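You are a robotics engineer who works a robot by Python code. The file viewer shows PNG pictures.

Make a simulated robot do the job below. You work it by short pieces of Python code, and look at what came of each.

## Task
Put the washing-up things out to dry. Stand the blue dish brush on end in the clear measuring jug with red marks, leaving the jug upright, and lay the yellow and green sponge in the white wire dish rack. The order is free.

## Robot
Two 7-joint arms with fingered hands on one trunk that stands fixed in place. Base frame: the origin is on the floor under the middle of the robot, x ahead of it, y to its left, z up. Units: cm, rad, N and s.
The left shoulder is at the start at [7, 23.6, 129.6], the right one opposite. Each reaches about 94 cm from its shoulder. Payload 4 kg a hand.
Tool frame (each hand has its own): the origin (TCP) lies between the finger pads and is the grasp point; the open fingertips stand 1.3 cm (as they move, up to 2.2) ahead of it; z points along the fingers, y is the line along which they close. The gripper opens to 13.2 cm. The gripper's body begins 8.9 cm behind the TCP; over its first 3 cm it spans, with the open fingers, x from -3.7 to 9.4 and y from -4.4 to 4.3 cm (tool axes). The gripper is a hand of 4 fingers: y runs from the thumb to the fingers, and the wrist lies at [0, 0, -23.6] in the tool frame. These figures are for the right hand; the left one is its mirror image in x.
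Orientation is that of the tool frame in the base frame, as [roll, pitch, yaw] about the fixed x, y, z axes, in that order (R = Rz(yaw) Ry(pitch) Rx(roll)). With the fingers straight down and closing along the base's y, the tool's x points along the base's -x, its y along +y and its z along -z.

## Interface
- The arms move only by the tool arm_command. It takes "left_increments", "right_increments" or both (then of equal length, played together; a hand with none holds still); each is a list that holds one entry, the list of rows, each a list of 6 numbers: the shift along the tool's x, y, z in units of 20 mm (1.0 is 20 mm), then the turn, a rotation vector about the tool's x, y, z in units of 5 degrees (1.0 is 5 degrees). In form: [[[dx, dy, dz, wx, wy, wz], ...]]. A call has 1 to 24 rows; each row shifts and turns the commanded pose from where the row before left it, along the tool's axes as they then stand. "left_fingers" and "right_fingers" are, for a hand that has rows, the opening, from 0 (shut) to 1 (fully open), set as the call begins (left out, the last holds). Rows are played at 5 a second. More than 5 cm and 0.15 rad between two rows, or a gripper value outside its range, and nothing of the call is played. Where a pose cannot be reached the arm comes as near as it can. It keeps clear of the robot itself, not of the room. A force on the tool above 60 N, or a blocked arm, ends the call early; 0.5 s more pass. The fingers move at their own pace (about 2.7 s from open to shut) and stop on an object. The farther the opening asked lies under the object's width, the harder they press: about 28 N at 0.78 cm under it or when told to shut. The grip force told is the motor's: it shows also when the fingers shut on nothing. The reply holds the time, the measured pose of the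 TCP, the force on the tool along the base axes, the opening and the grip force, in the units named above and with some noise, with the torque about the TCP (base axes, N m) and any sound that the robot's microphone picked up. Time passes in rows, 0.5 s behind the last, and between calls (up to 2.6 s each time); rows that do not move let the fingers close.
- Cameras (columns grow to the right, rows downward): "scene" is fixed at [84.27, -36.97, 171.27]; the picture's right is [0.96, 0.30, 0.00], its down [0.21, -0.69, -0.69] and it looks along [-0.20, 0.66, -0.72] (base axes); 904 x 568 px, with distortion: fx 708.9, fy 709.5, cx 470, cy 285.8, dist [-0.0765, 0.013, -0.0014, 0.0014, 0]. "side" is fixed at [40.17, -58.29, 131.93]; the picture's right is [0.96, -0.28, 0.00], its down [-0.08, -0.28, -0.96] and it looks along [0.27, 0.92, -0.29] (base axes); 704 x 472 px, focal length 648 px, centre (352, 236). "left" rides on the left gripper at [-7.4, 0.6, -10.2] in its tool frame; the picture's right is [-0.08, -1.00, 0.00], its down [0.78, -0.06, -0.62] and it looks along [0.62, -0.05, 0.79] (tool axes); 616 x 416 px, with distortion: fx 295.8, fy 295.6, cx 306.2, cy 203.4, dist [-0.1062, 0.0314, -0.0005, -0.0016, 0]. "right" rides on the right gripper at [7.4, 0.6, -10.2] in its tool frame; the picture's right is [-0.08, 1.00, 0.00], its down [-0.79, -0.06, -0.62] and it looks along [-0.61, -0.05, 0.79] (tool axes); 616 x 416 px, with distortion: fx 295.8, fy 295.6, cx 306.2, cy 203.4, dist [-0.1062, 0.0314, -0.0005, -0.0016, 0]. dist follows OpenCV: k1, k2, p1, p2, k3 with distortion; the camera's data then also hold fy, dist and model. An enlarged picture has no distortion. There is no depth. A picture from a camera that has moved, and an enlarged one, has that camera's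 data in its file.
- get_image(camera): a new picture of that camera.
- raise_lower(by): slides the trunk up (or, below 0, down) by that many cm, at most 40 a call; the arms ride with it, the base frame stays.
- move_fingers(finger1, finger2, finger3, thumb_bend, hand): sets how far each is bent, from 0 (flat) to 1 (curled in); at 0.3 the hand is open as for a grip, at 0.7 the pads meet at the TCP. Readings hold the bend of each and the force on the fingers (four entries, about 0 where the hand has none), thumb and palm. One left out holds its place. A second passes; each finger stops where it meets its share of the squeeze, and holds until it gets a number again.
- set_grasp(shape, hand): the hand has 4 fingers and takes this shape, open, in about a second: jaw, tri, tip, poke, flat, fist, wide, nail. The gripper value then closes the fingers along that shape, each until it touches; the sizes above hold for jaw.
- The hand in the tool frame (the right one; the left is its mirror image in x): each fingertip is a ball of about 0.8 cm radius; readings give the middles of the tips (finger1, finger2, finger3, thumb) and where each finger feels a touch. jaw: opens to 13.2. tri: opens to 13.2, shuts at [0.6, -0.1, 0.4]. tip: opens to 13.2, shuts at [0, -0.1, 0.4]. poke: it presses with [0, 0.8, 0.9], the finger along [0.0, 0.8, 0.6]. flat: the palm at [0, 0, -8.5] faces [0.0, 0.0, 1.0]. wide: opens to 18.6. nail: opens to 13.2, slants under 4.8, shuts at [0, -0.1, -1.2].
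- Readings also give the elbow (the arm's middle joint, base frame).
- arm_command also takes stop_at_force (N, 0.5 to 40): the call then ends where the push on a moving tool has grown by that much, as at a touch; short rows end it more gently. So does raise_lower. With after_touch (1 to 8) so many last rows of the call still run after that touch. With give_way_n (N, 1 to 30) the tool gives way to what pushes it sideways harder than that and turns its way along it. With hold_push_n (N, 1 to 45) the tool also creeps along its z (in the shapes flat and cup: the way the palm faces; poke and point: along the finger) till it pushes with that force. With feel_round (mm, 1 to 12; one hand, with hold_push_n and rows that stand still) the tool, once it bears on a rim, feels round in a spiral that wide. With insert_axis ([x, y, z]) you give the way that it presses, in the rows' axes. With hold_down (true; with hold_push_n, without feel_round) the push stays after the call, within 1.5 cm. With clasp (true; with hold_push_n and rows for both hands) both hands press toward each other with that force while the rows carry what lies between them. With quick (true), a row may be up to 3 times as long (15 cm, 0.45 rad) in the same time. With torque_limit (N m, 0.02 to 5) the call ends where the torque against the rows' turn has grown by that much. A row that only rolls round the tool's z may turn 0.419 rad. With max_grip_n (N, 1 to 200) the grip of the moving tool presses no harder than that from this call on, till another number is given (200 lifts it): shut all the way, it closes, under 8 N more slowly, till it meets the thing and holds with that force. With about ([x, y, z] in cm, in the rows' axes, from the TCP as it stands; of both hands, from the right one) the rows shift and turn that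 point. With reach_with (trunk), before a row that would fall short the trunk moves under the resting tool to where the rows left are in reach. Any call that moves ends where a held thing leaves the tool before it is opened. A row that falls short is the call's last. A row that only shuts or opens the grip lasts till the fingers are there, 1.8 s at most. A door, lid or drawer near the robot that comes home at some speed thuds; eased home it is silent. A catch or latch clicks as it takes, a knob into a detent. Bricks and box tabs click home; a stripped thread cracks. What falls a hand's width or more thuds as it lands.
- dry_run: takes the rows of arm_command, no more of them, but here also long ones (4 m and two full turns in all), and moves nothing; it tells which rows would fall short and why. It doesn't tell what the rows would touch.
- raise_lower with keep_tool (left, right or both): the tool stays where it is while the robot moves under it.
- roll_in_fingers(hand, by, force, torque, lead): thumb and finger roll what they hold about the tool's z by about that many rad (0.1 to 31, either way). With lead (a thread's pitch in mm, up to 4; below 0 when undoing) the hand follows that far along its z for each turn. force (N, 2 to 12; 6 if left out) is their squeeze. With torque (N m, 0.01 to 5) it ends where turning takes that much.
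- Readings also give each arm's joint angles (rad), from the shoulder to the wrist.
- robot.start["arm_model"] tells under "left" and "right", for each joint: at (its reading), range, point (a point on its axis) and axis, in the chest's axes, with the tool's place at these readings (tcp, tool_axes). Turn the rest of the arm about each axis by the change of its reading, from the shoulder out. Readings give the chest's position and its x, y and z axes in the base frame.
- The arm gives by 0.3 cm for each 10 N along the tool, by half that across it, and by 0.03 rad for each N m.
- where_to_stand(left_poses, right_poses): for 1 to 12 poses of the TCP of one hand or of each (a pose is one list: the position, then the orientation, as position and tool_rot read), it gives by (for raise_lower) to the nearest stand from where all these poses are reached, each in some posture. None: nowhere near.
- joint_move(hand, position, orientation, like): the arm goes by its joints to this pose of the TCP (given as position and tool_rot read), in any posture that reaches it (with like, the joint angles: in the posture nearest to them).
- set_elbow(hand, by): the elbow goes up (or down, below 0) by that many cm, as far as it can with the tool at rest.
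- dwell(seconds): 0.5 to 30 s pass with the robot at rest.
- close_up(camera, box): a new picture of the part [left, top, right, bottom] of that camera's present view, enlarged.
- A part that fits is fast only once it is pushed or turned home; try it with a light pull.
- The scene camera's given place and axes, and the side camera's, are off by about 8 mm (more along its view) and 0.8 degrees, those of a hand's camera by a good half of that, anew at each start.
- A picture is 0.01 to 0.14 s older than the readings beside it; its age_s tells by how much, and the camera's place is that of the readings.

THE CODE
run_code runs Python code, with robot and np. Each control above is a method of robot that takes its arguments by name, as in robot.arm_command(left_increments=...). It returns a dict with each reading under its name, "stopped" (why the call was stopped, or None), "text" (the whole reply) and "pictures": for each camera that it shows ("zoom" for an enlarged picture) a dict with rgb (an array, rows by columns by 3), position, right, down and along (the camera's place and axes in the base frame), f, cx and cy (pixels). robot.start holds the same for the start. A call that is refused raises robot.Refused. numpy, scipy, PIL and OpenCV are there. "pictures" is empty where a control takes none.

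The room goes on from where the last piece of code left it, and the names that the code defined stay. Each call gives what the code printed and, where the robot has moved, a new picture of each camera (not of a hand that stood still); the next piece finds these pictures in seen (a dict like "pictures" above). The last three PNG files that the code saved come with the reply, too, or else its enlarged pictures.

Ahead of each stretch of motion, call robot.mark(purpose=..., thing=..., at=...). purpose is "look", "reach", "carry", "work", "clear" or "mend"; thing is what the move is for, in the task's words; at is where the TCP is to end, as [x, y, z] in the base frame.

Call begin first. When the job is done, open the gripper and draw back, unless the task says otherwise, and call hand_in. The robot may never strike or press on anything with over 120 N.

Request:
begin()

```text
The code runs in /workdir/runs/start0.
time: 0.0
left_position: [48.07, 46.83, 113.86]
left_tool_rot: [-3.141, -0.002, -3.141]
left_contact_force: [0.2, 0.5, 0.0]
left_torque: [0.03, 0.02, 0.02]
left_opening: 13.19
left_grip_force: 0.1
left_shape: jaw
left_bend: [0.3, 0.3, 0.3, 0.3]
left_finger forces: [0.0, 0.1, 0.0, 0.1, 0.0, 0.0]
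left_fingertips: [[-2.33, 7.43, 0.56], [0.02, 7.4, 0.52], [2.23, 7.41, 0.5], [0.0, -7.62, 0.41]]
left_joint angles: [-0.354, 2.361, 0.168, 1.765, -1.103, 0.653, -2.571]
left_elbow: [18.46, 47.57, 151.82]
right_position: [48.41, -1.22, 121.51]
right_tool_rot: [3.142, -0.001, 3.141]
right_contact_force: [-0.4, -0.6, 0.6]
right_torque: [-0.01, 0.02, 0.02]
right_opening: 13.17
right_grip_force: 0.0
right_shape: jaw
right_bend: [0.3, 0.3, 0.3, 0.3]
right_finger forces: [0.0, 0.1, 0.0, 0.0, 0.1, 0.0]
right_fingertips: [[2.3, 7.36, 0.48], [-0.02, 7.4, 0.55], [-2.24, 7.49, 0.48], [-0.03, -7.48, 0.43]]
right_joint angles: [2.283, 0.192, -1.801, 1.62, -1.461, 0.689, 1.386]
right_elbow: [33.62, -27.21, 151.69]
trunk travel left (down, up): [-77.5, 16.5]
chest position: [0.46, 0.15, 129.52]
chest axes: [[1.0, 0.0004, -0.0033], [-0.0004, 1.0, -0.0015], [0.0033, 0.0015, 1.0]]
at 0 s; pictures: scene, right, left, side
```

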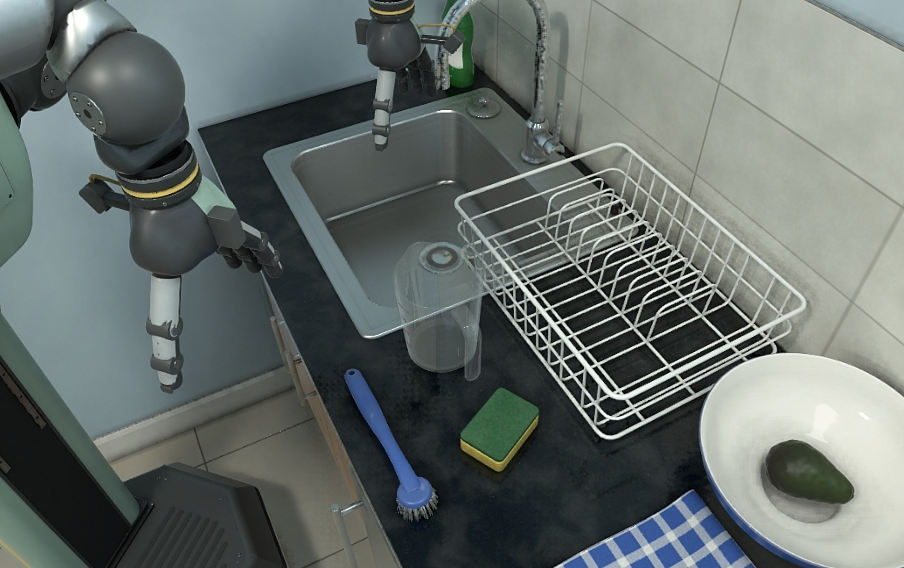

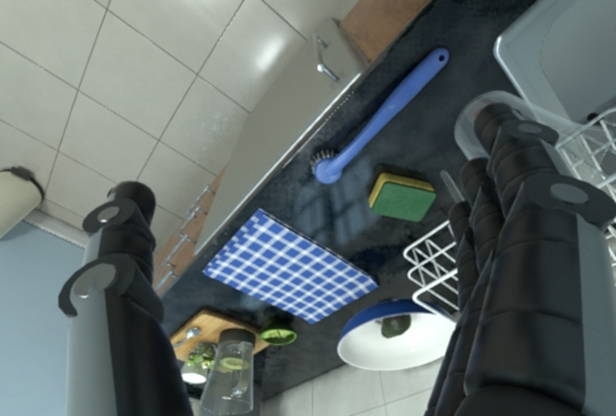

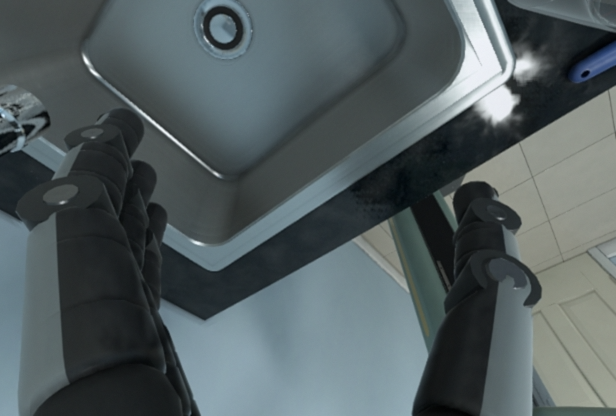

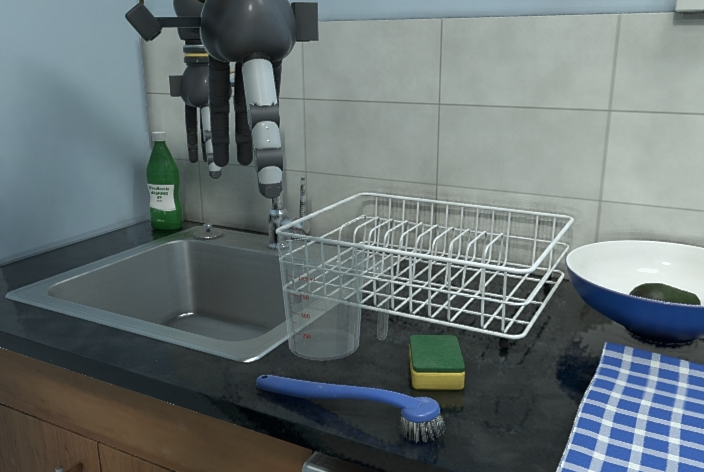

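```python
import json
print(robot.start.keys())
print(json.dumps(robot.start['arm_model'],default=str)[:3000])
for k,v in robot.start['pictures'].items():
    print(k,{a:b for a,b in v.items() if a!='rgb'})
z1=robot.close_up(camera='scene',box=[320,340,560,540])
z2=robot.close_up(camera='side',box=[240,320,490,460])
z3=robot.close_up(camera='right',box=[290,30,490,230])
print(z1.keys())
print({a:b for a,b in z1['pictures']['zoom'].items() if a!='rgb'}, z1['pictures']['zoom']['rgb'].shape)
```

```text
dict_keys(['stopped', 'text', 'time', 'left_position', 'left_tool_rot', 'left_contact_force', 'left_torque', 'left_opening', 'left_grip_force', 'left_shape', 'left_bend', 'left_finger forces', 'left_fingertips', 'left_joint angles', 'left_elbow', 'right_position', 'right_tool_rot', 'right_contact_force', 'right_torque', 'right_opening', 'right_grip_force', 'right_shape', 'right_bend', 'right_finger forces', 'right_fingertips', 'right_joint angles', 'right_elbow', 'trunk travel left (down, up)', 'chest position', 'chest axes', 'pictures', 'arm_model'])
{"left": {"at": [-0.35448, 2.36108, 0.16755, 1.7647, -1.10287, 0.6531, -2.57], "range": [[-1.15192, 2.96706], [-0.40143, 2.56563], [-2.56563, 2.56563], [0.03491, 2.51327], [-1.46608, 1.46608], [-2.00713, 2.00713], [-3.00197, 3.00197]], "point": [[6.58, 16.03, 0.07], [6.58, 23.35, 0.09], [9.13, 30.67, 7.05], [18.1, 47.39, 22.58], [44.68, 42.44, 14.59], [47.3, 46.47, 8.38], [47.33, 46.48, 2.88]], "axis": [[0.0, -1.0, -0.0015], [0.939, 0.0005, -0.344], [-0.2444, -0.7027, -0.6682], [-0.0821, 0.7017, -0.7078], [-0.426, -0.6667, -0.6116], [-0.8412, 0.5407, -0.0036], [-0.0057, -0.0023, 1.0]], "slides": [false, false, false, false, false, false, false], "tcp": [47.43, 46.52, -15.25], "tool_axes": [[-1.0, -0.0003, -0.0057], [-0.0003, 1.0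, 0.0023], [0.0057, 0.0023, -1.0]]}, "right": {"at": [2.28324, 0.19111, -1.80101, 1.62036, -1.46032, 0.6901, 1.38544], "range": [[-1.15192, 2.96706], [-0.40143, 2.56563], [-2.56563, 2.56563], [0.03491, 2.51327], [-1.46608, 1.46608], [-2.00713, 2.00713], [-3.00197, 3.00197]], "point": [[6.58, -16.42, 0.02], [6.58, -23.75, 0.01], [14.3, -25.74, 6.72], [33.22, -27.38, 22.23], [42.66, -0.82, 21.96], [47.6, -1.72, 15.94], [47.63, -1.71, 10.44]], "axis": [[0.0, -1.0, -0.0015], [0.6562, 0.0012, -0.7546], [0.7408, -0.191, 0.6439], [-0.6062, 0.2228, 0.7635], [0.7543, -0.1434, 0.6407], [0.1839, 0.9829, 0.0035], [0.0058, 0.0024, -1.0]], "slides": [false, false, false, false, false, false, false], "tcp": [47.74, -1.67, -7.7], "tool_axes": [[-1.0, -0.0003, -0.0058], [-0.0003, 1.0, 0.0024], [0.0058, 0.0024, -1.0]]}}
scene {'position': array([ 84.27, -36.97, 171.27]), 'right': array([0.9555, 0.2951, 0.    ]), 'down': array([ 0.2125, -0.688 , -0.6939]), 'along': array([-0.2048,  0.663 , -0.72  ]), 'f': 708.9, 'cx': 470.0, 'cy': 285.8, 'fy': 709.5, 'dist': array([-0.0765,  0.013 , -0.0014,  0.0014,  0.    ]), 'model': 'radial', 'age_s': 0.08}
right {'position': array([ 41.18,  -0.68, 131.58]), 'right': array([ 7.700e-02,  9.971e-01, -8.000e-04]), 'down': array([ 0.7845, -0.0601,  0.6172]), 'along': array([ 0.6153, -0.0481, -0.7868]), 'f': 295.8, 'cx': 306.2, 'cy': 203.4, 'fy': 295.6, 'dist': array([-0.1062,  0.0314, -0.0005, -0.0016,  0.    ]), 'model': 'radial', 'age_s': 0.029}
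left {'position': array([ 55.49,  47.49, 123.89]), 'right': array([ 7.920e-02, -9.968e-01,  8.000e-04]), 'down': array([-0.7856, -0.0619,  0.6155]), 'along': array([-0.6136, -0.0494, -0.7881]), 'f': 295.8, 'cx': 306.2, 'cy': 203.4, 'fy': 295.6, 'dist': array([-0.1062,  0.0314, -0.0005, -0.0016,  0.    ]), 'model': 'radial', 'age_s': 0.047}
side {'position': array([ 40.17, -58.29, 131.93]), 'right': array([ 0.9589, -0.2836,  0.    ]), 'down': array([-0.0816, -0.2758, -0.9577]), 'along': array([ 0.2716,  0.9184, -0.2876]), 'f': 648.4, 'cx': 352.0, 'cy': 236.0, 'age_s': 0.094}
dict_keys(['stopped', 'text', '2.80 times; it has an f, cx and cy of its own', 'pictures'])
{'position': array([ 84.27, -36.97, 171.27]), 'right': array([0.9555, 0.2951, 0.    ]), 'down': array([ 0.2125, -0.688 , -0.6939]), 'along': array([-0.2048,  0.663 , -0.72  ]), 'f': 1985.2, 'cx': 538.0, 'cy': -152.0, 'age_s': 0.08} (571, 904, 3)
at 0 s; pictures: 002_zoom.png, 003_zoom.png, 004_zoom.png
```

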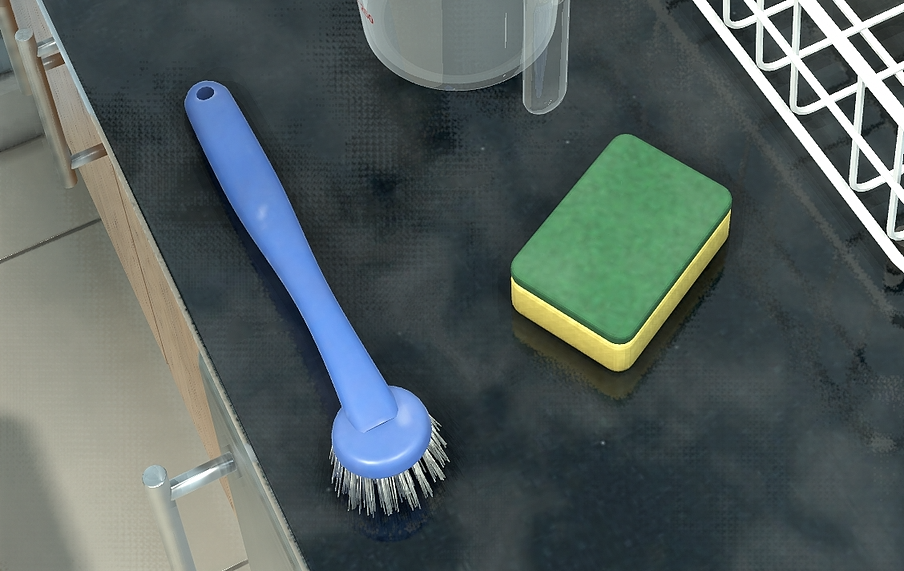

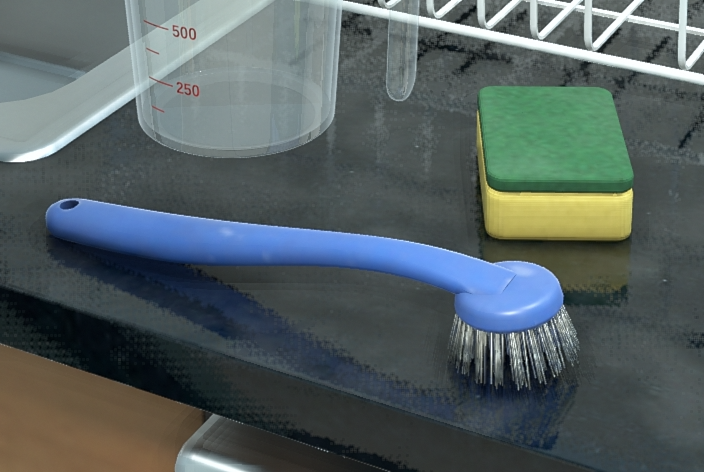

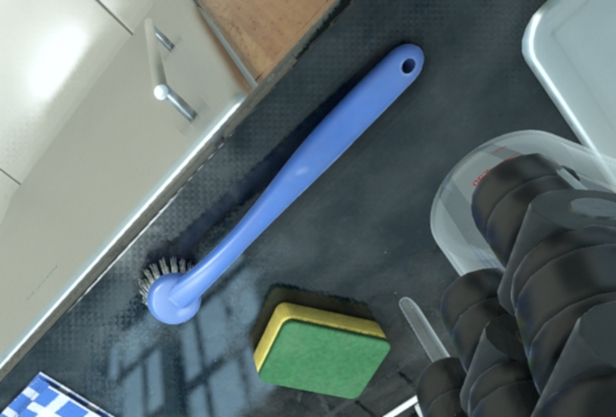

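```python
z4=robot.close_up(camera='scene',box=[360,225,520,395])
z5=robot.close_up(camera='side',box=[250,210,420,375])
z6=robot.close_up(camera='scene',box=[440,130,820,450])
```

```text
at 0 s; pictures: 005_zoom.png, 006_zoom.png, 007_zoom.png
```

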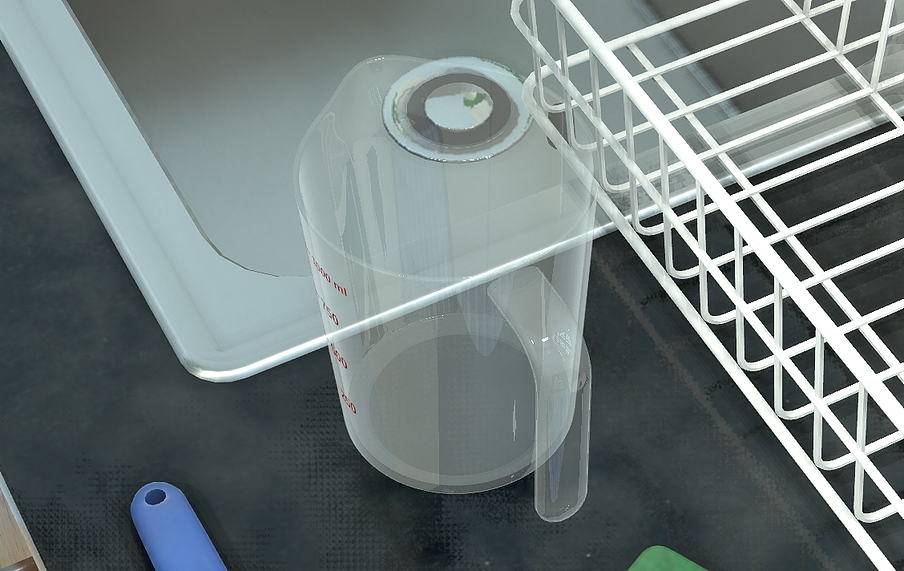

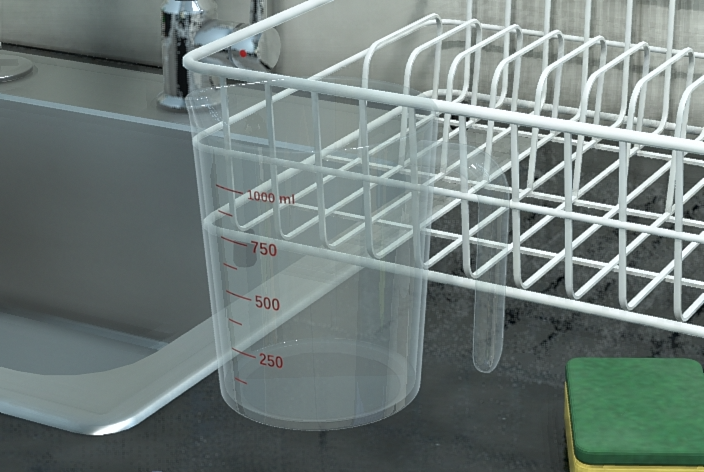

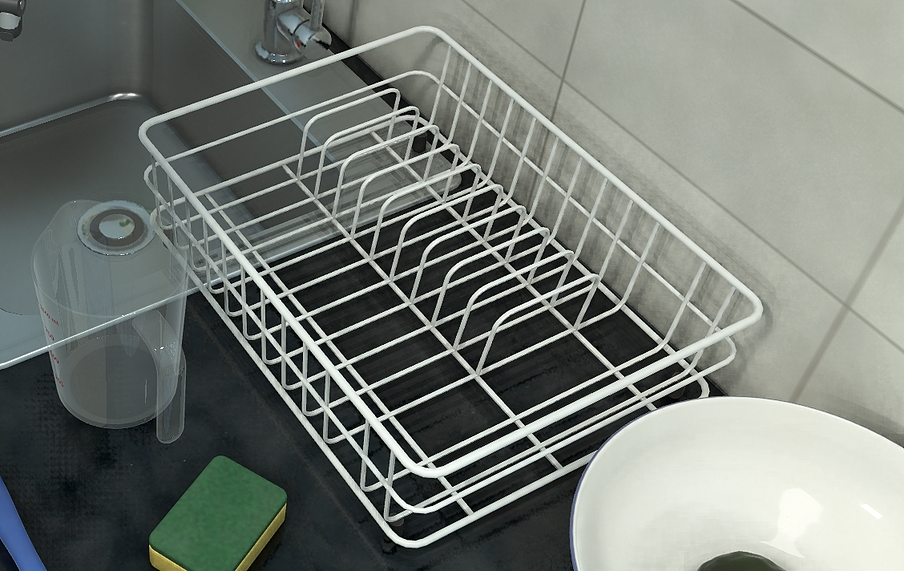

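```python
import cv2
from scipy.spatial.transform import Rotation as Rot
from PIL import Image, ImageDraw
np.set_printoptions(precision=2,suppress=True,linewidth=150)
def Z(z): return z['pictures']['zoom'] if 'pictures' in z else z
def ray(p,u,v):
    p=Z(p)
    fy=p.get('fy',p['f'])
    if p.get('dist') is not None:
        K=np.array([[p['f'],0,p['cx']],[0,fy,p['cy']],[0,0,1.]])
        x,y=cv2.undistortPoints(np.array([[[u,v]]],float),K,np.array(p['dist'],float))[0,0]
    else:
        x,y=(u-p['cx'])/p['f'],(v-p['cy'])/fy
    d=x*np.array(p['right'])+y*np.array(p['down'])+np.array(p['along'])
    return np.array(p['position'],float),d/np.linalg.norm(d)
def tri(*obs):
    A=np.zeros((3,3));b=np.zeros(3);rs=[ray(*o) for o in obs]
    for o,d in rs:
        M=np.eye(3)-np.outer(d,d);A+=M;b+=M@o
    X=np.linalg.solve(A,b)
    return X,np.array([np.linalg.norm(np.cross(X-o,d)) for o,d in rs])
def onz(p,u,v,z):
    o,d=ray(p,u,v);return o+d*(z-o[2])/d[2]
def proj(p,X):
    p=Z(p);X=np.atleast_2d(X)-np.array(p['position'])
    c=np.stack([X@np.array(p['right']),X@np.array(p['down']),X@np.array(p['along'])],1)
    K=np.array([[p['f'],0,p['cx']],[0,p.get('fy',p['f']),p['cy']],[0,0,1.]])
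    d=np.array(p['dist'],float) if p.get('dist') is not None else np.zeros(5)
    return cv2.projectPoints(c,np.zeros(3),np.zeros(3),K,d)[0][:,0]
print('hole',tri((z1,205,93),(z2,69,204),(z3,409,66)))
print('hole s/s',tri((z1,205,93),(z2,69,204)))
print('head top',tri((z1,381,428),(z2,510,287),(z3,172,303)))
# sponge green top corners
print('sp near left',tri((z1,507,270),(z2,487,184),(z3,286,317)))
print('sp near right',tri((z1,625,346),(z2,636,184),(z3,255,378)))
print('sp far right',tri((z1,736,197),(z2,612,87),(z3,358,401)))
print('sp far left',tri((z1,624,130),(z2,478,87),(z3,394,342)))
print('sp bottom near right',tri((z1,624,374),(z2,633,240)))
print('jug handle tip',tri((z1,545,112),(z2,399,100),(z3,404,298)))
S=robot.start['pictures']
print('sink corner',tri((S['scene'],368,338),(S['side'],246,361),(S['right'],495,45)))
print('rack corner top near right',tri((S['scene'],621,398),(S['side'],527,272),(S['right'],404,253)))
print('rack corner top far right',tri((S['scene'],805,303),(S['side'],573,219)))
print('rack corner top far left',tri((S['scene'],622,144),(S['side'],361,193)))
print('rack corner top near left',tri((S['scene'],456,202),(S['side'],277,229)))
print('rack corner bottom near right',tri((S['scene'],608,438),(S['side'],518,337)))
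```

```text
hole (array([50.4 , 16.19, 90.72]), array([0.27, 0.12, 0.24]))
hole s/s (array([50.47, 15.73, 90.99]), array([0.04, 0.04]))
head top (array([65.67,  0.51, 92.93]), array([0.22, 0.14, 0.1 ]))
sp near left (array([68.3 ,  9.84, 92.21]), array([0.12, 0.12, 0.1 ]))
sp near right (array([74.53,  7.62, 92.36]), array([0.16, 0.15, 0.12]))
sp far right (array([77.58, 16.78, 92.59]), array([0.3 , 0.12, 0.27]))
sp far left (array([71.4 , 18.97, 92.38]), array([0.19, 0.13, 0.15]))
sp bottom near right (array([74.57,  7.6 , 89.71]), array([0.05, 0.05]))
jug handle tip (array([67.3 , 19.07, 92.12]), array([0.21, 0.18, 0.16]))
sink corner (array([49.26, 24.04, 89.13]), array([0.3 , 0.18, 0.15]))
rack corner top near right (array([85.83, 15.52, 98.47]), array([1.84, 3.28, 4.82]))
rack corner top far right (array([108.73,  36.73, 102.  ]), array([0.26, 0.26]))
rack corner top far left (array([ 79.18,  66.65, 101.81]), array([0.15, 0.15]))
rack corner top near left (array([ 57.35,  42.73, 102.5 ]), array([0.1, 0.1]))
rack corner bottom near right (array([86.74, 15.56, 91.63]), array([0.17, 0.17]))
at 0 s; pictures: none, as the robot has not moved
```

```python
def pose(r,h):
    return np.array(r[h+'_position'],float),Rot.from_euler('xyz',r[h+'_tool_rot']).as_matrix()
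def tips(r,h):
    p,R=pose(r,h);return p+np.array(r[h+'_fingertips'])@R.T
def draw(p,pts,name,rad=None,lines=None):
    p=Z(p);im=Image.fromarray(np.array(p['rgb']).astype('uint8'));d=ImageDraw.Draw(im)
    if pts is not None:
      for X in np.atleast_2d(pts):
        u,v=proj(p,X)[0];r=2 if rad is None else rad*p['f']/((X-p['position'])@p['along'])
        d.ellipse([u-r,v-r,u+r,v+r],outline=(255,0,0))
    for L in lines or []:
        d.line([tuple(q) for q in proj(p,L)],fill=(255,255,0))
    im.save(name)
T=np.vstack([tips(robot.start,'right'),tips(robot.start,'left')])
a1=robot.close_up(camera='scene',box=[120,220,320,410]);draw(a1,T,'a1.png',0.8)
a2=robot.close_up(camera='side',box=[165,110,305,210]);draw(a2,T,'a2.png',0.8)
a3=robot.close_up(camera='scene',box=[340,50,480,160]);draw(a3,T,'a3.png',0.8)
```

```text
at 0 s; pictures: a1.png, a2.png, a3.png
```

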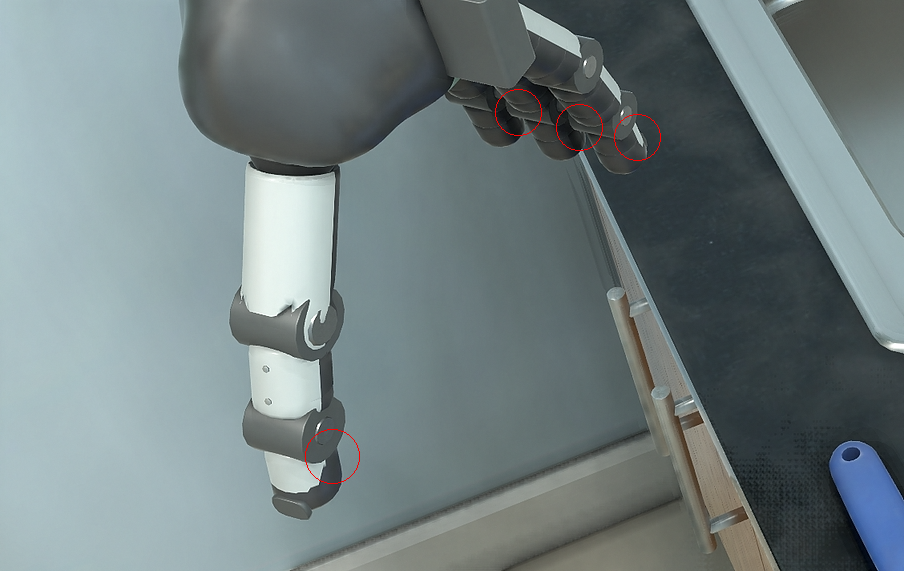

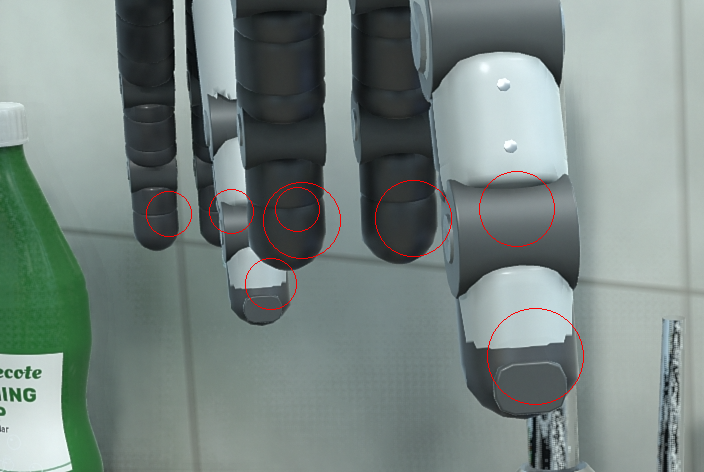

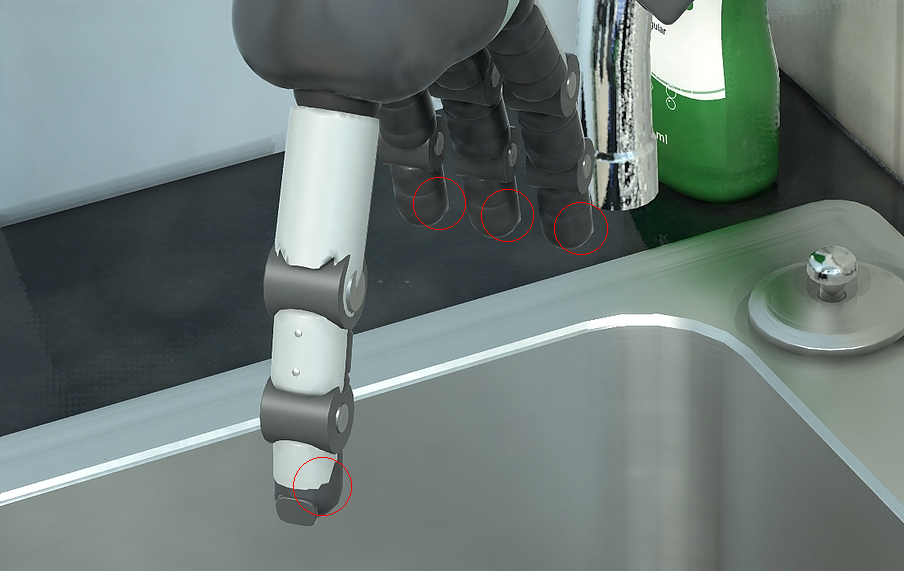

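```python
z7=robot.close_up(camera='left',box=[486,0,616,110])
z8=robot.close_up(camera='right',box=[180,190,400,340])
z9=robot.close_up(camera='side',box=[340,170,600,350])
```

```text
at 0 s; pictures: 011_zoom.png, 012_zoom.png, 013_zoom.png
```

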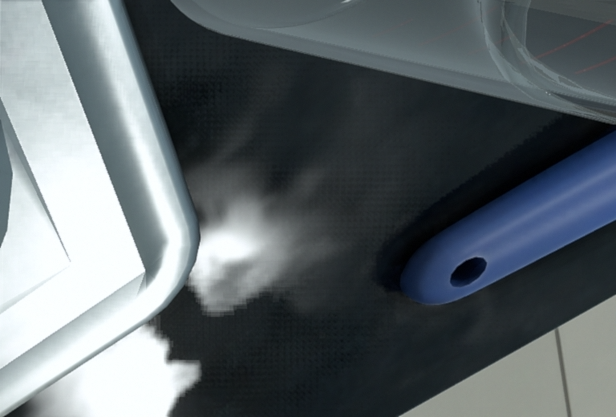

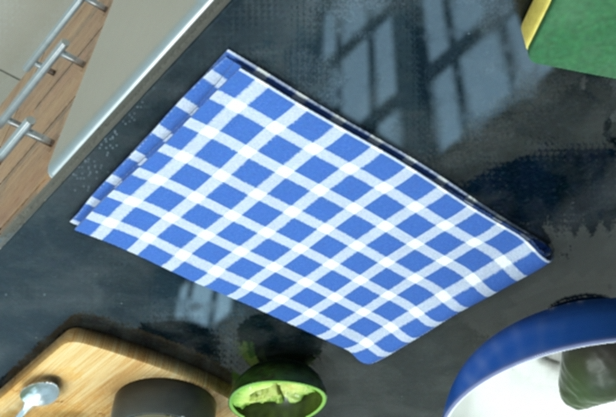

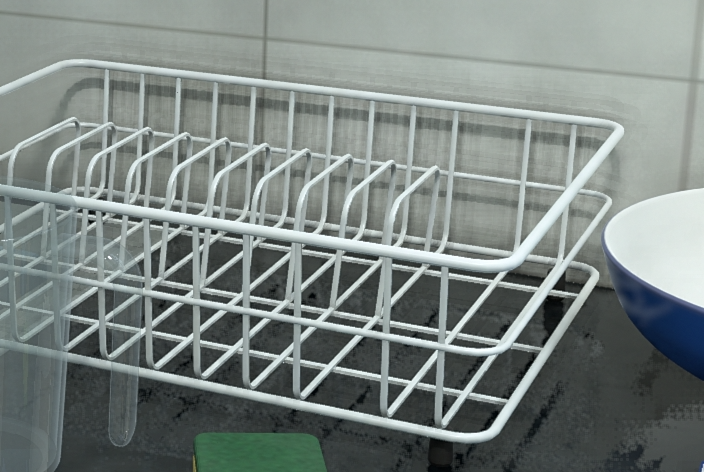

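```python
from scipy.optimize import least_squares
TR=tips(robot.start,'right');TL=tips(robot.start,'left')
known=[('scene',a1,305,482,TR[3]),('scene',a1,621,150,TR[2]),('scene',a1,559,137,TR[1]),('scene',a1,495,124,TR[0]),
('side',a2,520,368,TR[3]),('side',a2,286,231,TR[0]),('side',a2,400,227,TR[1]),('side',a2,260,297,TL[3]),('side',a2,154,229,TL[2]),
('scene',a3,308,491,TL[3]),('scene',a3,420,201,TL[2]),('scene',a3,493,211,TL[1]),('scene',a3,565,223,TL[0])]
print(TL,TR)
feat={'hole':[('scene',z1,205,93),('side',z2,69,204),('right',z3,409,66),('left',z7,468,271)],
'head':[('scene',z1,381,428),('side',z2,510,287),('right',z3,172,303)],
's1':[('scene',z1,507,270),('side',z2,487,184),('right',z3,286,317)],
's2':[('scene',z1,625,346),('side',z2,636,184),('right',z3,255,378)],
's3':[('scene',z1,736,197),('side',z2,612,87),('right',z3,358,401)],
's4':[('scene',z1,624,130),('side',z2,478,87),('right',z3,394,342)],
'drain':[('scene',z4,458,108),('left',S['left'],222,28)],
'towel':[('scene',S['scene'],693,489),('side',S['side'],605,343),('right',z8,549,258)],
'ctr':[('scene',S['scene'],198,129),('left',S['left'],205,320)],
'plug':[('scene',a3,832,265),('side',S['side'],208,227)],
'tile':[('scene',S['scene'],720,82),('side',S['side'],440,104)],
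}
cams=['scene','side','right','left']
def corr(p,c,x):
    p=dict(Z(p));i=cams.index(c);R=Rot.from_rotvec(x[6*i:6*i+3]).as_matrix()
    for k in('right','down','along'):p[k]=R@np.array(p[k])
    p['position']=np.array(p['position'])+x[6*i+3:6*i+6];return p
names=list(feat)
X0=np.array([tri(*[o[1:] for o in feat[n]])[0] for n in names])
def res(x):
    r=[]
    for i,c in enumerate(cams):
        s=1 if i<2 else .6
        r+=list(x[6*i:6*i+3]/(np.radians(.5)*s))+list(x[6*i+3:6*i+6]/(.5*s))
    for c,p,u,v,X in known:
        o,d=ray(corr(p,c,x),u,v);r+=list(np.cross(X-o,d)/.2)
    for j,n in enumerate(names):
        for c,p,u,v in feat[n]:
            o,d=ray(corr(p,c,x),u,v);r+=list(np.cross(x[24+3*j:27+3*j]-o,d)/.12)
    return np.array(r)
sol=least_squares(res,np.r_[np.zeros(24),X0.ravel()],loss='soft_l1');CX=sol.x
for i,c in enumerate(cams):print(c,np.degrees(CX[6*i:6*i+3]),CX[6*i+3:6*i+6])
for j,n in enumerate(names):print(n,X0[j],tri(*[(corr(p,c,CX),u,v) for c,p,u,v in feat[n]]))
def C(p,c): return corr(p,c,CX)
```

```text
[[ 50.39  54.26 113.29]
 [ 48.04  54.23 113.34]
 [ 45.83  54.24 113.36]
 [ 48.07  39.21 113.45]] [[ 46.11   6.14 121.03]
 [ 48.43   6.18 120.96]
 [ 50.65   6.27 121.02]
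 [ 48.44  -8.7  121.08]]
scene [-0.28  0.27 -0.29] [ 0.    1.12 -0.4 ]
side [ 0.31  0.1  -0.07] [ 0.29  0.23 -0.15]
right [-0.04 -0.43  0.04] [ 0.22 -0.04 -0.07]
left [0.05 0.05 0.03] [-0.11  0.04 -0.13]
hole [50.52 15.87 91.09] (array([50.75, 16.08, 91.33]), array([0.02, 0.02, 0.04, 0.02]))
head [65.67  0.51 92.93] (array([65.81,  0.57, 93.48]), array([0.04, 0.11, 0.09]))
s1 [68.3   9.84 92.21] (array([68.44,  9.78, 92.78]), array([0.08, 0.01, 0.08]))
s2 [74.53  7.62 92.36] (array([74.59,  7.57, 92.94]), array([0.03, 0.02, 0.04]))
s3 [77.58 16.78 92.59] (array([77.63, 16.6 , 93.19]), array([0.21, 0.08, 0.23]))
s4 [71.4  18.97 92.38] (array([71.53, 18.8 , 92.95]), array([0.07, 0.06, 0.05]))
drain [48.63 59.88 72.6 ] (array([48.69, 60.02, 72.53]), array([0.02, 0.02]))
towel [98.22 11.58 90.86] (array([97.96, 11.35, 91.55]), array([0.1 , 0.02, 0.11]))
ctr [-6.86 65.39 88.94] (array([-5.24, 64.92, 89.84]), array([0.01, 0.01]))
plug [48.78 88.64 91.34] (array([49.38, 87.55, 92.1 ]), array([0.03, 0.03]))
tile [ 91.71  57.44 120.61] (array([ 91.65,  56.18, 121.01]), array([0., 0.]))
at 0 s; pictures: none, as the robot has not moved
```

```python
c4=C(z4,'scene');c5=C(z5,'side');c3=C(z3,'right');c1=C(z1,'scene');c2=C(z2,'side');c7=C(z7,'left')
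def circ(c,r,n=73):
    t=np.linspace(0,2*np.pi,n);return np.array(c)+r*np.stack([np.cos(t),np.sin(t),0*t],1)
def fitc(obs,x0,zfix=None):
    def f(x):
        z=x[3] if zfix is None else zfix
        r=[]
        for p,u,v in obs:
            q=proj(p,circ([x[0],x[1],z],x[2],2000));r.append(np.min(np.hypot(q[:,0]-u,q[:,1]-v)))
        return r
    s=least_squares(f,x0,diff_step=1e-4);return s.x,s.fun
bot=[(c4,350,437),(c4,380,472),(c4,420,490),(c4,455,494),(c4,500,487),(c4,530,473),(c5,223,398),(c5,250,419),(c5,310,431),(c5,370,423),(c5,410,404)]
print(fitc(bot,[60,25,4.7,90]));print(fitc(bot,[60,25,4.7,90],90))
rim=[(c4,294,180),(c4,310,230),(c4,360,266),(c4,435,281),(c4,510,268),(c4,570,232),(c4,598,185),(c5,437,98),(c5,300,78),(c3,431,215),(c3,450,170),(c3,500,137)]
xr,fr=fitc(rim,[60,25,5.5,105]);print(xr,fr)
xb=fitc(bot,[60,25,4.7,90],90)[0]
L=[circ([xr[0],xr[1],xr[3]],xr[2]),circ([xb[0],xb[1],90],xb[2])]
draw(c4,None,'a1.png',lines=L);draw(c5,None,'a2.png',lines=L);draw(c3,None,'a3.png',lines=L)
```

```text
(array([60.89, 25.45,  5.04, 90.05]), array([0.09, 0.11, 0.19, 0.2 , 0.11, 0.07, 0.05, 0.21, 0.45, 0.58, 0.31]))
(array([60.88, 25.46,  5.02, 90.  ]), array([0.31, 0.23, 0.19, 0.16, 0.04, 0.11, 0.05, 0.69, 0.14, 1.03, 0.26]))
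[ 59.59  25.37   6.77 102.69] [40.24 55.23 50.9  40.84 27.87  7.6  12.76 40.04 31.32 83.24 93.79 82.61]
at 0 s; pictures: a1.png, a2.png, a3.png
```

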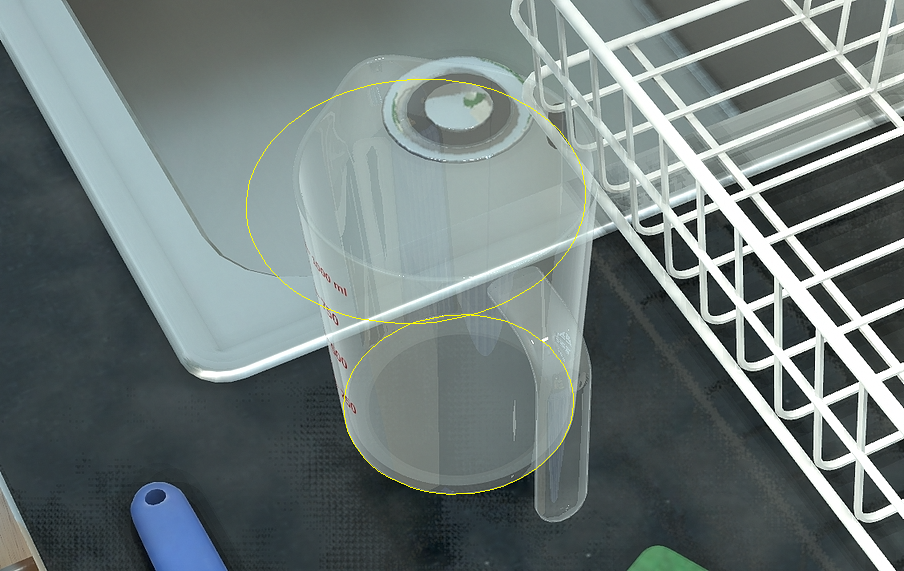

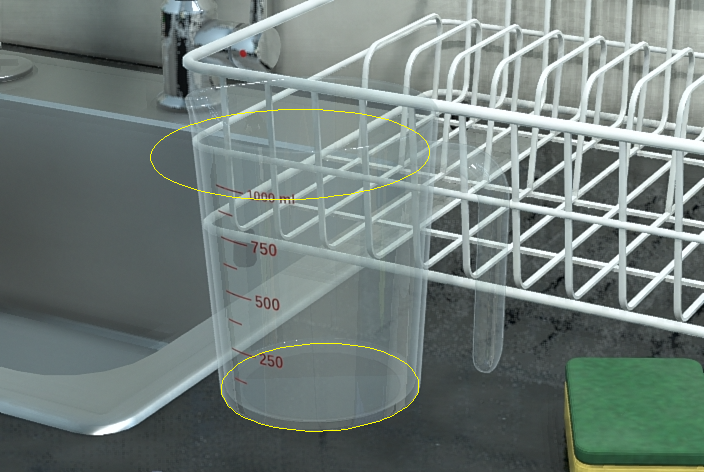

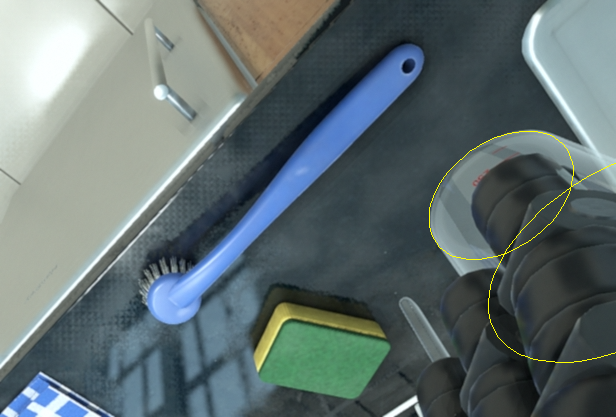

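```python
xr,fr=fitc(rim[:9],[60.9,25.4,5.6,104.5]);print(xr,fr)
L=[circ([xr[0],xr[1],xr[3]],xr[2]),circ([xb[0],xb[1],90],xb[2])]
draw(c4,None,'a1.png',lines=L);draw(c5,None,'a2.png',lines=L)
# brush: blue mask centre line in each view
def mask(p):
    a=np.array(p['rgb']).astype(int);return (a[...,2]-a[...,0]>45)&(a[...,2]>90)
from scipy import ndimage as ndi
H=tri(*[(C(p,c),u,v) for c,p,u,v in feat['hole']])[0];HD=tri(*[(C(p,c),u,v) for c,p,u,v in feat['head']])[0]
e=(HD-H)*[1,1,0];e/=np.linalg.norm(e);n=np.array([-e[1],e[0],0]);print(e,np.degrees(np.arctan2(-e[1],-e[0])))
views=[c1,c2,c3];M=[ndi.binary_fill_holes(mask(p)) for p in views]
for s in np.arange(-1.5,25.5,1.):
    a,b=np.meshgrid(np.arange(-4,4,.05),np.arange(89,97,.05));P=H*[1,1,0]+s*e+a.ravel()[:,None]*n+b.ravel()[:,None]*np.array([0,0,1])
    ok=np.ones(len(P),bool)
    for p,m in zip(views,M):
        q=np.round(proj(p,P)).astype(int);q[:,0]=q[:,0].clip(0,m.shape[1]-1);q[:,1]=q[:,1].clip(0,m.shape[0]-1);ok&=m[q[:,1],q[:,0]]
    if ok.any():print(s,'lat %.2f [%.2f %.2f] z %.2f [%.2f %.2f]'%(a.ravel()[ok].mean(),a.ravel()[ok].min(),a.ravel()[ok].max(),b.ravel()[ok].mean(),b.ravel()[ok].min(),b.ravel()[ok].max()),P[ok].mean(0))
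```

```text
[ 60.94  25.31   5.99 104.7 ] [1.29 1.98 0.62 0.77 1.85 0.74 0.98 1.95 2.55]
[ 0.7  -0.72  0.  ] 134.16768851619983
-0.5 lat 0.32 [-0.95 1.50] z 90.31 [89.00 91.45] [50.63 16.66 90.31]
0.5 lat 0.15 [-1.25 1.55] z 90.59 [89.00 92.15] [51.2  15.82 90.59]
1.5 lat 0.08 [-1.40 1.60] z 90.75 [89.00 92.60] [51.85 15.06 90.75]
2.5 lat 0.07 [-1.45 1.65] z 90.83 [89.00 92.80] [52.54 14.34 90.83]
3.5 lat 0.06 [-1.50 1.65] z 90.94 [89.00 92.95] [53.23 13.61 90.94]
4.5 lat 0.07 [-1.55 1.70] z 91.03 [89.00 93.10] [53.93 12.9  91.03]
5.5 lat 0.05 [-1.55 1.65] z 91.17 [89.15 93.20] [54.62 12.17 91.17]
6.5 lat 0.02 [-1.55 1.60] z 91.34 [89.40 93.35] [55.29 11.43 91.34]
7.5 lat -0.00 [-1.55 1.50] z 91.55 [89.65 93.45] [55.97 10.7  91.55]
8.5 lat -0.02 [-1.55 1.45] z 91.75 [89.95 93.60] [56.66  9.97 91.75]
9.5 lat -0.03 [-1.45 1.35] z 91.98 [90.25 93.75] [57.34  9.24 91.98]
10.5 lat -0.03 [-1.40 1.30] z 92.21 [90.60 93.90] [58.04  8.52 92.21]
11.5 lat -0.02 [-1.30 1.20] z 92.43 [90.90 93.95] [58.75  7.81 92.43]
12.5 lat 0.00 [-1.20 1.15] z 92.64 [91.15 94.15] [59.46  7.11 92.64]
13.5 lat 0.01 [-1.10 1.15] z 92.83 [91.35 94.30] [60.16  6.4  92.83]
14.5 lat 0.03 [-1.05 1.10] z 92.99 [91.60 94.40] [60.88  5.7  92.99]
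15.5 lat 0.06 [-1.00 1.20] z 93.14 [91.65 94.55] [61.59  5.   93.14]
16.5 lat 0.08 [-1.05 1.25] z 93.23 [91.70 94.70] [62.3   4.29 93.23]
17.5 lat 0.09 [-1.05 1.30] z 93.28 [91.65 94.80] [63.01  3.59 93.28]
18.5 lat 0.24 [-1.10 2.50] z 93.05 [89.50 94.95] [63.81  2.98 93.05]
19.5 lat 0.70 [-1.20 2.90] z 92.14 [89.15 95.00] [64.84  2.58 92.14]
20.5 lat 0.45 [-1.85 2.65] z 92.35 [89.55 95.00] [65.35  1.68 92.35]
21.5 lat 0.10 [-2.15 2.30] z 92.88 [90.30 95.45] [65.8   0.72 92.88]
22.5 lat -0.18 [-2.05 1.95] z 93.37 [91.35 95.70] [66.3  -0.19 93.37]
23.5 lat -0.16 [-0.90 0.70] z 93.43 [92.80 94.20] [67.01 -0.89 93.43]
at 0 s; pictures: a1.png, a2.png
```

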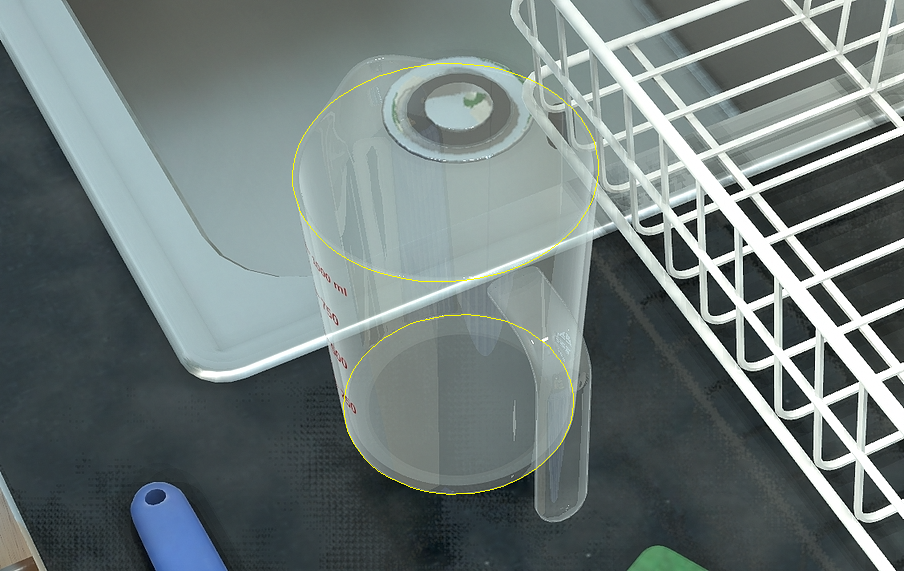

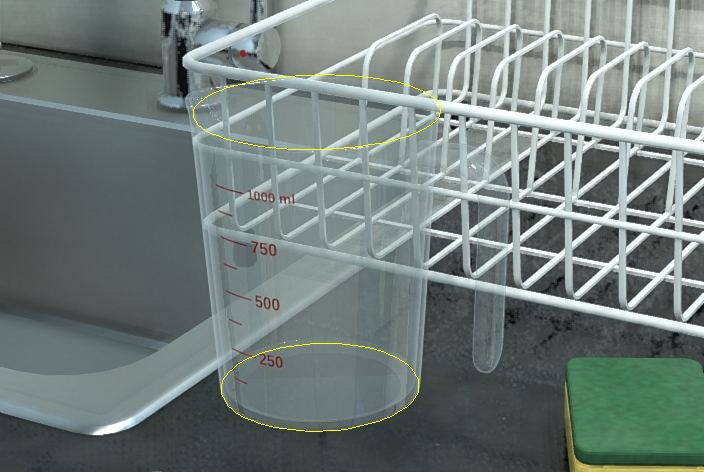

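```python
c6=C(z6,'scene');c9=C(z9,'side')
r1=robot.close_up(camera='scene',box=[500,260,730,445])
r2=robot.close_up(camera='side',box=[400,225,580,345])
print('div10 far top',tri((c6,596,276),(c9,437,168)))
print('div10 near top',tri((c6,497,322),(c9,395,203)))
print('div1 far top',tri((c6,397,90),(c9,76,120)))
for nm,a,b in [('TNR',(c6,425,473),(c9,505,266)),('TFR',(c6,759,310),(c9,620,130)),('TFL',(c6,430,29),(c9,75,63)),('BNR',(c6,408,545),(c9,483,438)),('TNL',(c6,142,130),(C(z5,'side'),187,60))]:
    print(nm,tri(a,b))
```

```text
div10 far top (array([96.74, 38.99, 99.83]), array([0.06, 0.06]))
div10 near top (array([ 89.71,  31.49, 100.25]), array([0.12, 0.12]))
div1 far top (array([77.62, 58.37, 99.76]), array([0.1, 0.1]))
TNR (array([ 86.62,  14.35, 102.4 ]), array([0.08, 0.08]))
TFR (array([108.18,  35.84, 102.47]), array([0.15, 0.15]))
TFL (array([ 79.38,  64.46, 102.71]), array([0., 0.]))
BNR (array([86.7 , 15.19, 92.3 ]), array([0.02, 0.02]))
TNL (array([ 57.74,  42.89, 102.59]), array([0.11, 0.11]))
at 0 s; pictures: 014_zoom.png, 015_zoom.png
```

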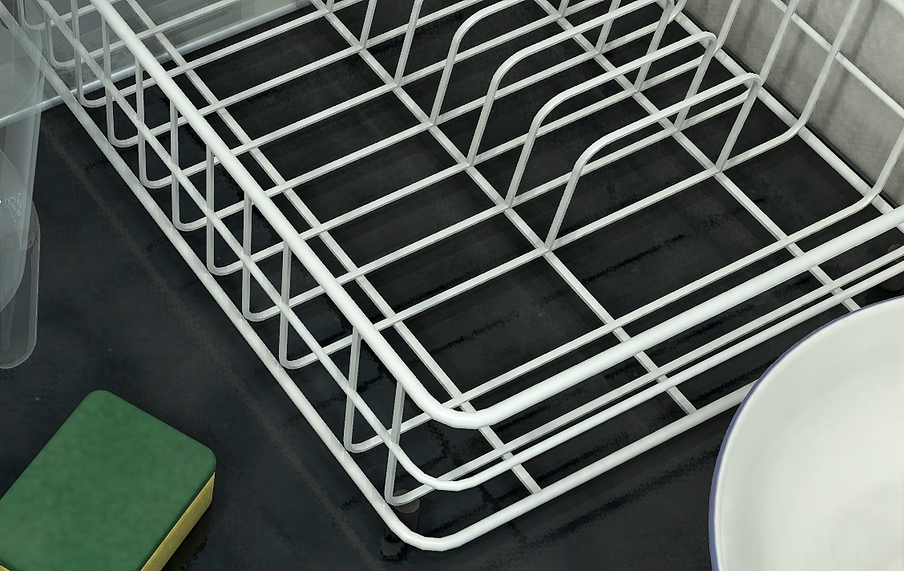

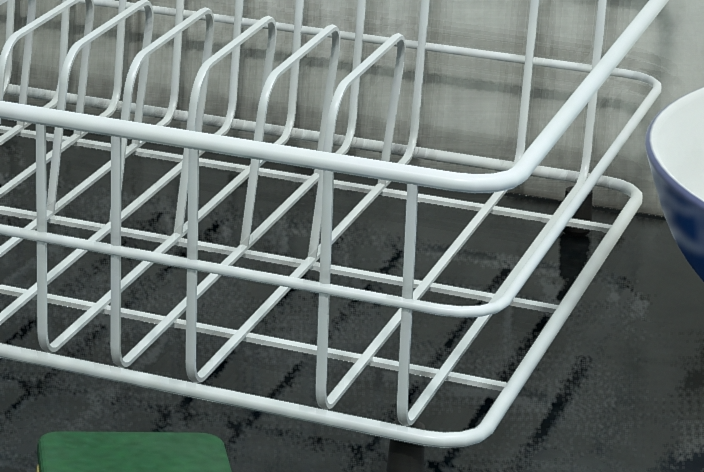

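```python
cr1=C(r1,'scene');cr2=C(r2,'side')
print(tri((cr1,549,249),(cr2,313,261)),tri((cr1,537,491),(cr2,503,386)),tri((cr1,694,412),(cr2,555,307)))
RO=np.array([86.62,14.35,0]);ra=np.array([57.74-86.62,42.89-14.35,0]);ra/=np.linalg.norm(ra);rb=np.array([ra[1],-ra[0],0]);print(ra,rb)
def rk(X):X=np.array(X)-RO;return np.array([X@ra,X@rb,X[2]])
for nm,u,v in [('div10 foot',549,249),('div9 foot',509,207),('div8 foot',470,163),('div7',433,123),('div6',397,85),('w10 x long1',394,319),('w9 x l1',353,275),('w8 x l1',316,230),('w11 x l1',463,397),('w11 x l2',614,325),('w10 near',297,365),('w9 near',255,318),('w8 near',220,272),('div10 far foot',717,171)]:
    X=onz(cr1,u,v,92.5);print(nm,X,rk(X))
for u,v in[(150,61),(240,169),(330,280)]:
    X=onz(cr1,u,v,102.5);print('top rim',X,rk(X))
def frame(azx,pitch=0):
    # tool x azimuth azx when fingers are straight down; pitch>0 swings the fingers toward that azimuth
    a=np.radians(azx);p=np.radians(pitch);u=np.array([np.cos(a),np.sin(a),0]);w=np.array([0,0,1.])
    x=u*np.cos(p)+w*np.sin(p);z=u*np.sin(p)-w*np.cos(p);return np.stack([x,np.cross(z,x),z],1)
def rows_between(p0,R0,path):
    rows=[]
    for p,R in path:
        rows.append(list(R0.T@(np.array(p)-p0)/2)+list(np.degrees(Rot.from_matrix(R0.T@R).as_rotvec())/5));p0,R0=np.array(p),R
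    return [[float(v) for v in r] for r in rows]
p0,R0=pose(robot.start,'right')
JC=np.array([60.9,25.4,0])
G=H*[1,1,0]+4.3*e+0.03*n+[0,0,91.55];RG=frame(134.2,0);print(G)
for az in(45,65,85):
    u=np.array([np.cos(np.radians(az)),np.sin(np.radians(az)),0]);RP=frame(az,70)
    path=[(G+[0,0,10],RG),(G,RG),(G+[0,0,12],RG),(JC+5.3*u+[0,0,127],RP),(JC+5.3*u+[0,0,109.5],RP),(JC-3*u+[0,0,116],RP),([73,13,105],frame(71,10)),([73,13,92],frame(71,10)),([73,13,110],frame(71,10)),([80,30,110],frame(45,10)),([80,30,94],frame(45,10))]
    d=robot.dry_run(right_increments=[rows_between(p0,R0,path)]);print(az,d['text'])
```

```text
(array([89.57, 32.74, 92.27]), array([0.01, 0.01])) (array([90.73, 19.45, 92.01]), array([0.03, 0.03])) (array([96.78, 25.45, 92.13]), array([0.06, 0.06]))
[-0.71  0.7   0.  ] [0.7  0.71 0.  ]
div10 foot [89.57 32.53 92.5 ] [10.68 15.   92.5 ]
div9 foot [87.43 34.57 92.5 ] [13.63 14.95 92.5 ]
div8 foot [85.25 36.83 92.5 ] [16.77 15.02 92.5 ]
div7 [83.12 38.93 92.5 ] [19.77 15.02 92.5 ]
div6 [80.98 40.99 92.5 ] [22.74 14.99 92.5 ]
w10 x long1 [83.35 26.41 92.5 ] [10.8   6.28 92.5 ]
w9 x l1 [81.1  28.39 92.5 ] [13.8   6.11 92.5 ]
w8 x l1 [78.94 30.56 92.5 ] [16.86  6.13 92.5 ]
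w11 x l1 [86.98 23.02 92.5 ] [ 5.83  6.42 92.5 ]
w11 x l2 [92.92 28.91 92.5 ] [ 5.75 14.79 92.5 ]
w10 near [79.65 22.63 92.5 ] [10.78  0.99 92.5 ]
w9 near [77.3  24.66 92.5 ] [13.88  0.78 92.5 ]
w8 near [75.18 26.81 92.5 ] [16.9   0.82 92.5 ]
div10 far foot [96.71 39.7  92.5 ] [10.64 25.12 92.5 ]
top rim [ 70.71  29.54 102.5 ] [ 21.99  -0.38 102.5 ]
top rim [ 75.9   24.46 102.5 ] [ 14.73  -0.34 102.5 ]
top rim [ 80.67  19.68 102.5 ] [  7.98  -0.4  102.5 ]
[53.76 13.01 91.55]
45 right hand would fall short: row 7, 8, 9, 10, 11 (row 7: joint 2, 4 at its end (1 is at the shoulder); short by 1.8 cm and 0.105 rad; no clear posture reaches the last pose from here; with reach_with the robot looks for a place from which the rows are in reach)
right fingertips at the last pose, as now bent (base frame): [[86.9, 26.3, 94.1], [85.3, 24.7, 93.7], [83.7, 23.1, 93.2], [74.7, 35.2, 93.7]]
65 right hand would fall short: row 7, 8, 9, 10, 11 (row 7: joint 2, 7 at its end (1 is at the shoulder); short by 3.6 cm and 0.192 rad; no clear posture reaches the last pose from here; with reach_with the robot looks for a place from which the rows are in reach)
right fingertips at the last pose, as now bent (base frame): [[86.9, 26.3, 94.0], [85.3, 24.7, 93.6], [83.7, 23.1, 93.2], [74.7, 35.2, 93.7]]
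85 right hand would fall short: row 7, 8, 9, 10, 11 (row 7: joint 2, 7 at its end (1 is at the shoulder); short by 3.9 cm and 0.227 rad; no clear posture reaches the last pose from here; with reach_with the robot looks for a place from which the rows are in reach)
right fingertips at the last pose, as now bent (base frame): [[86.9, 26.3, 94.1], [85.3, 24.7, 93.7], [83.7, 23.1, 93.3], [74.7, 35.2, 93.8]]
at 0 s; pictures: scene, side
```

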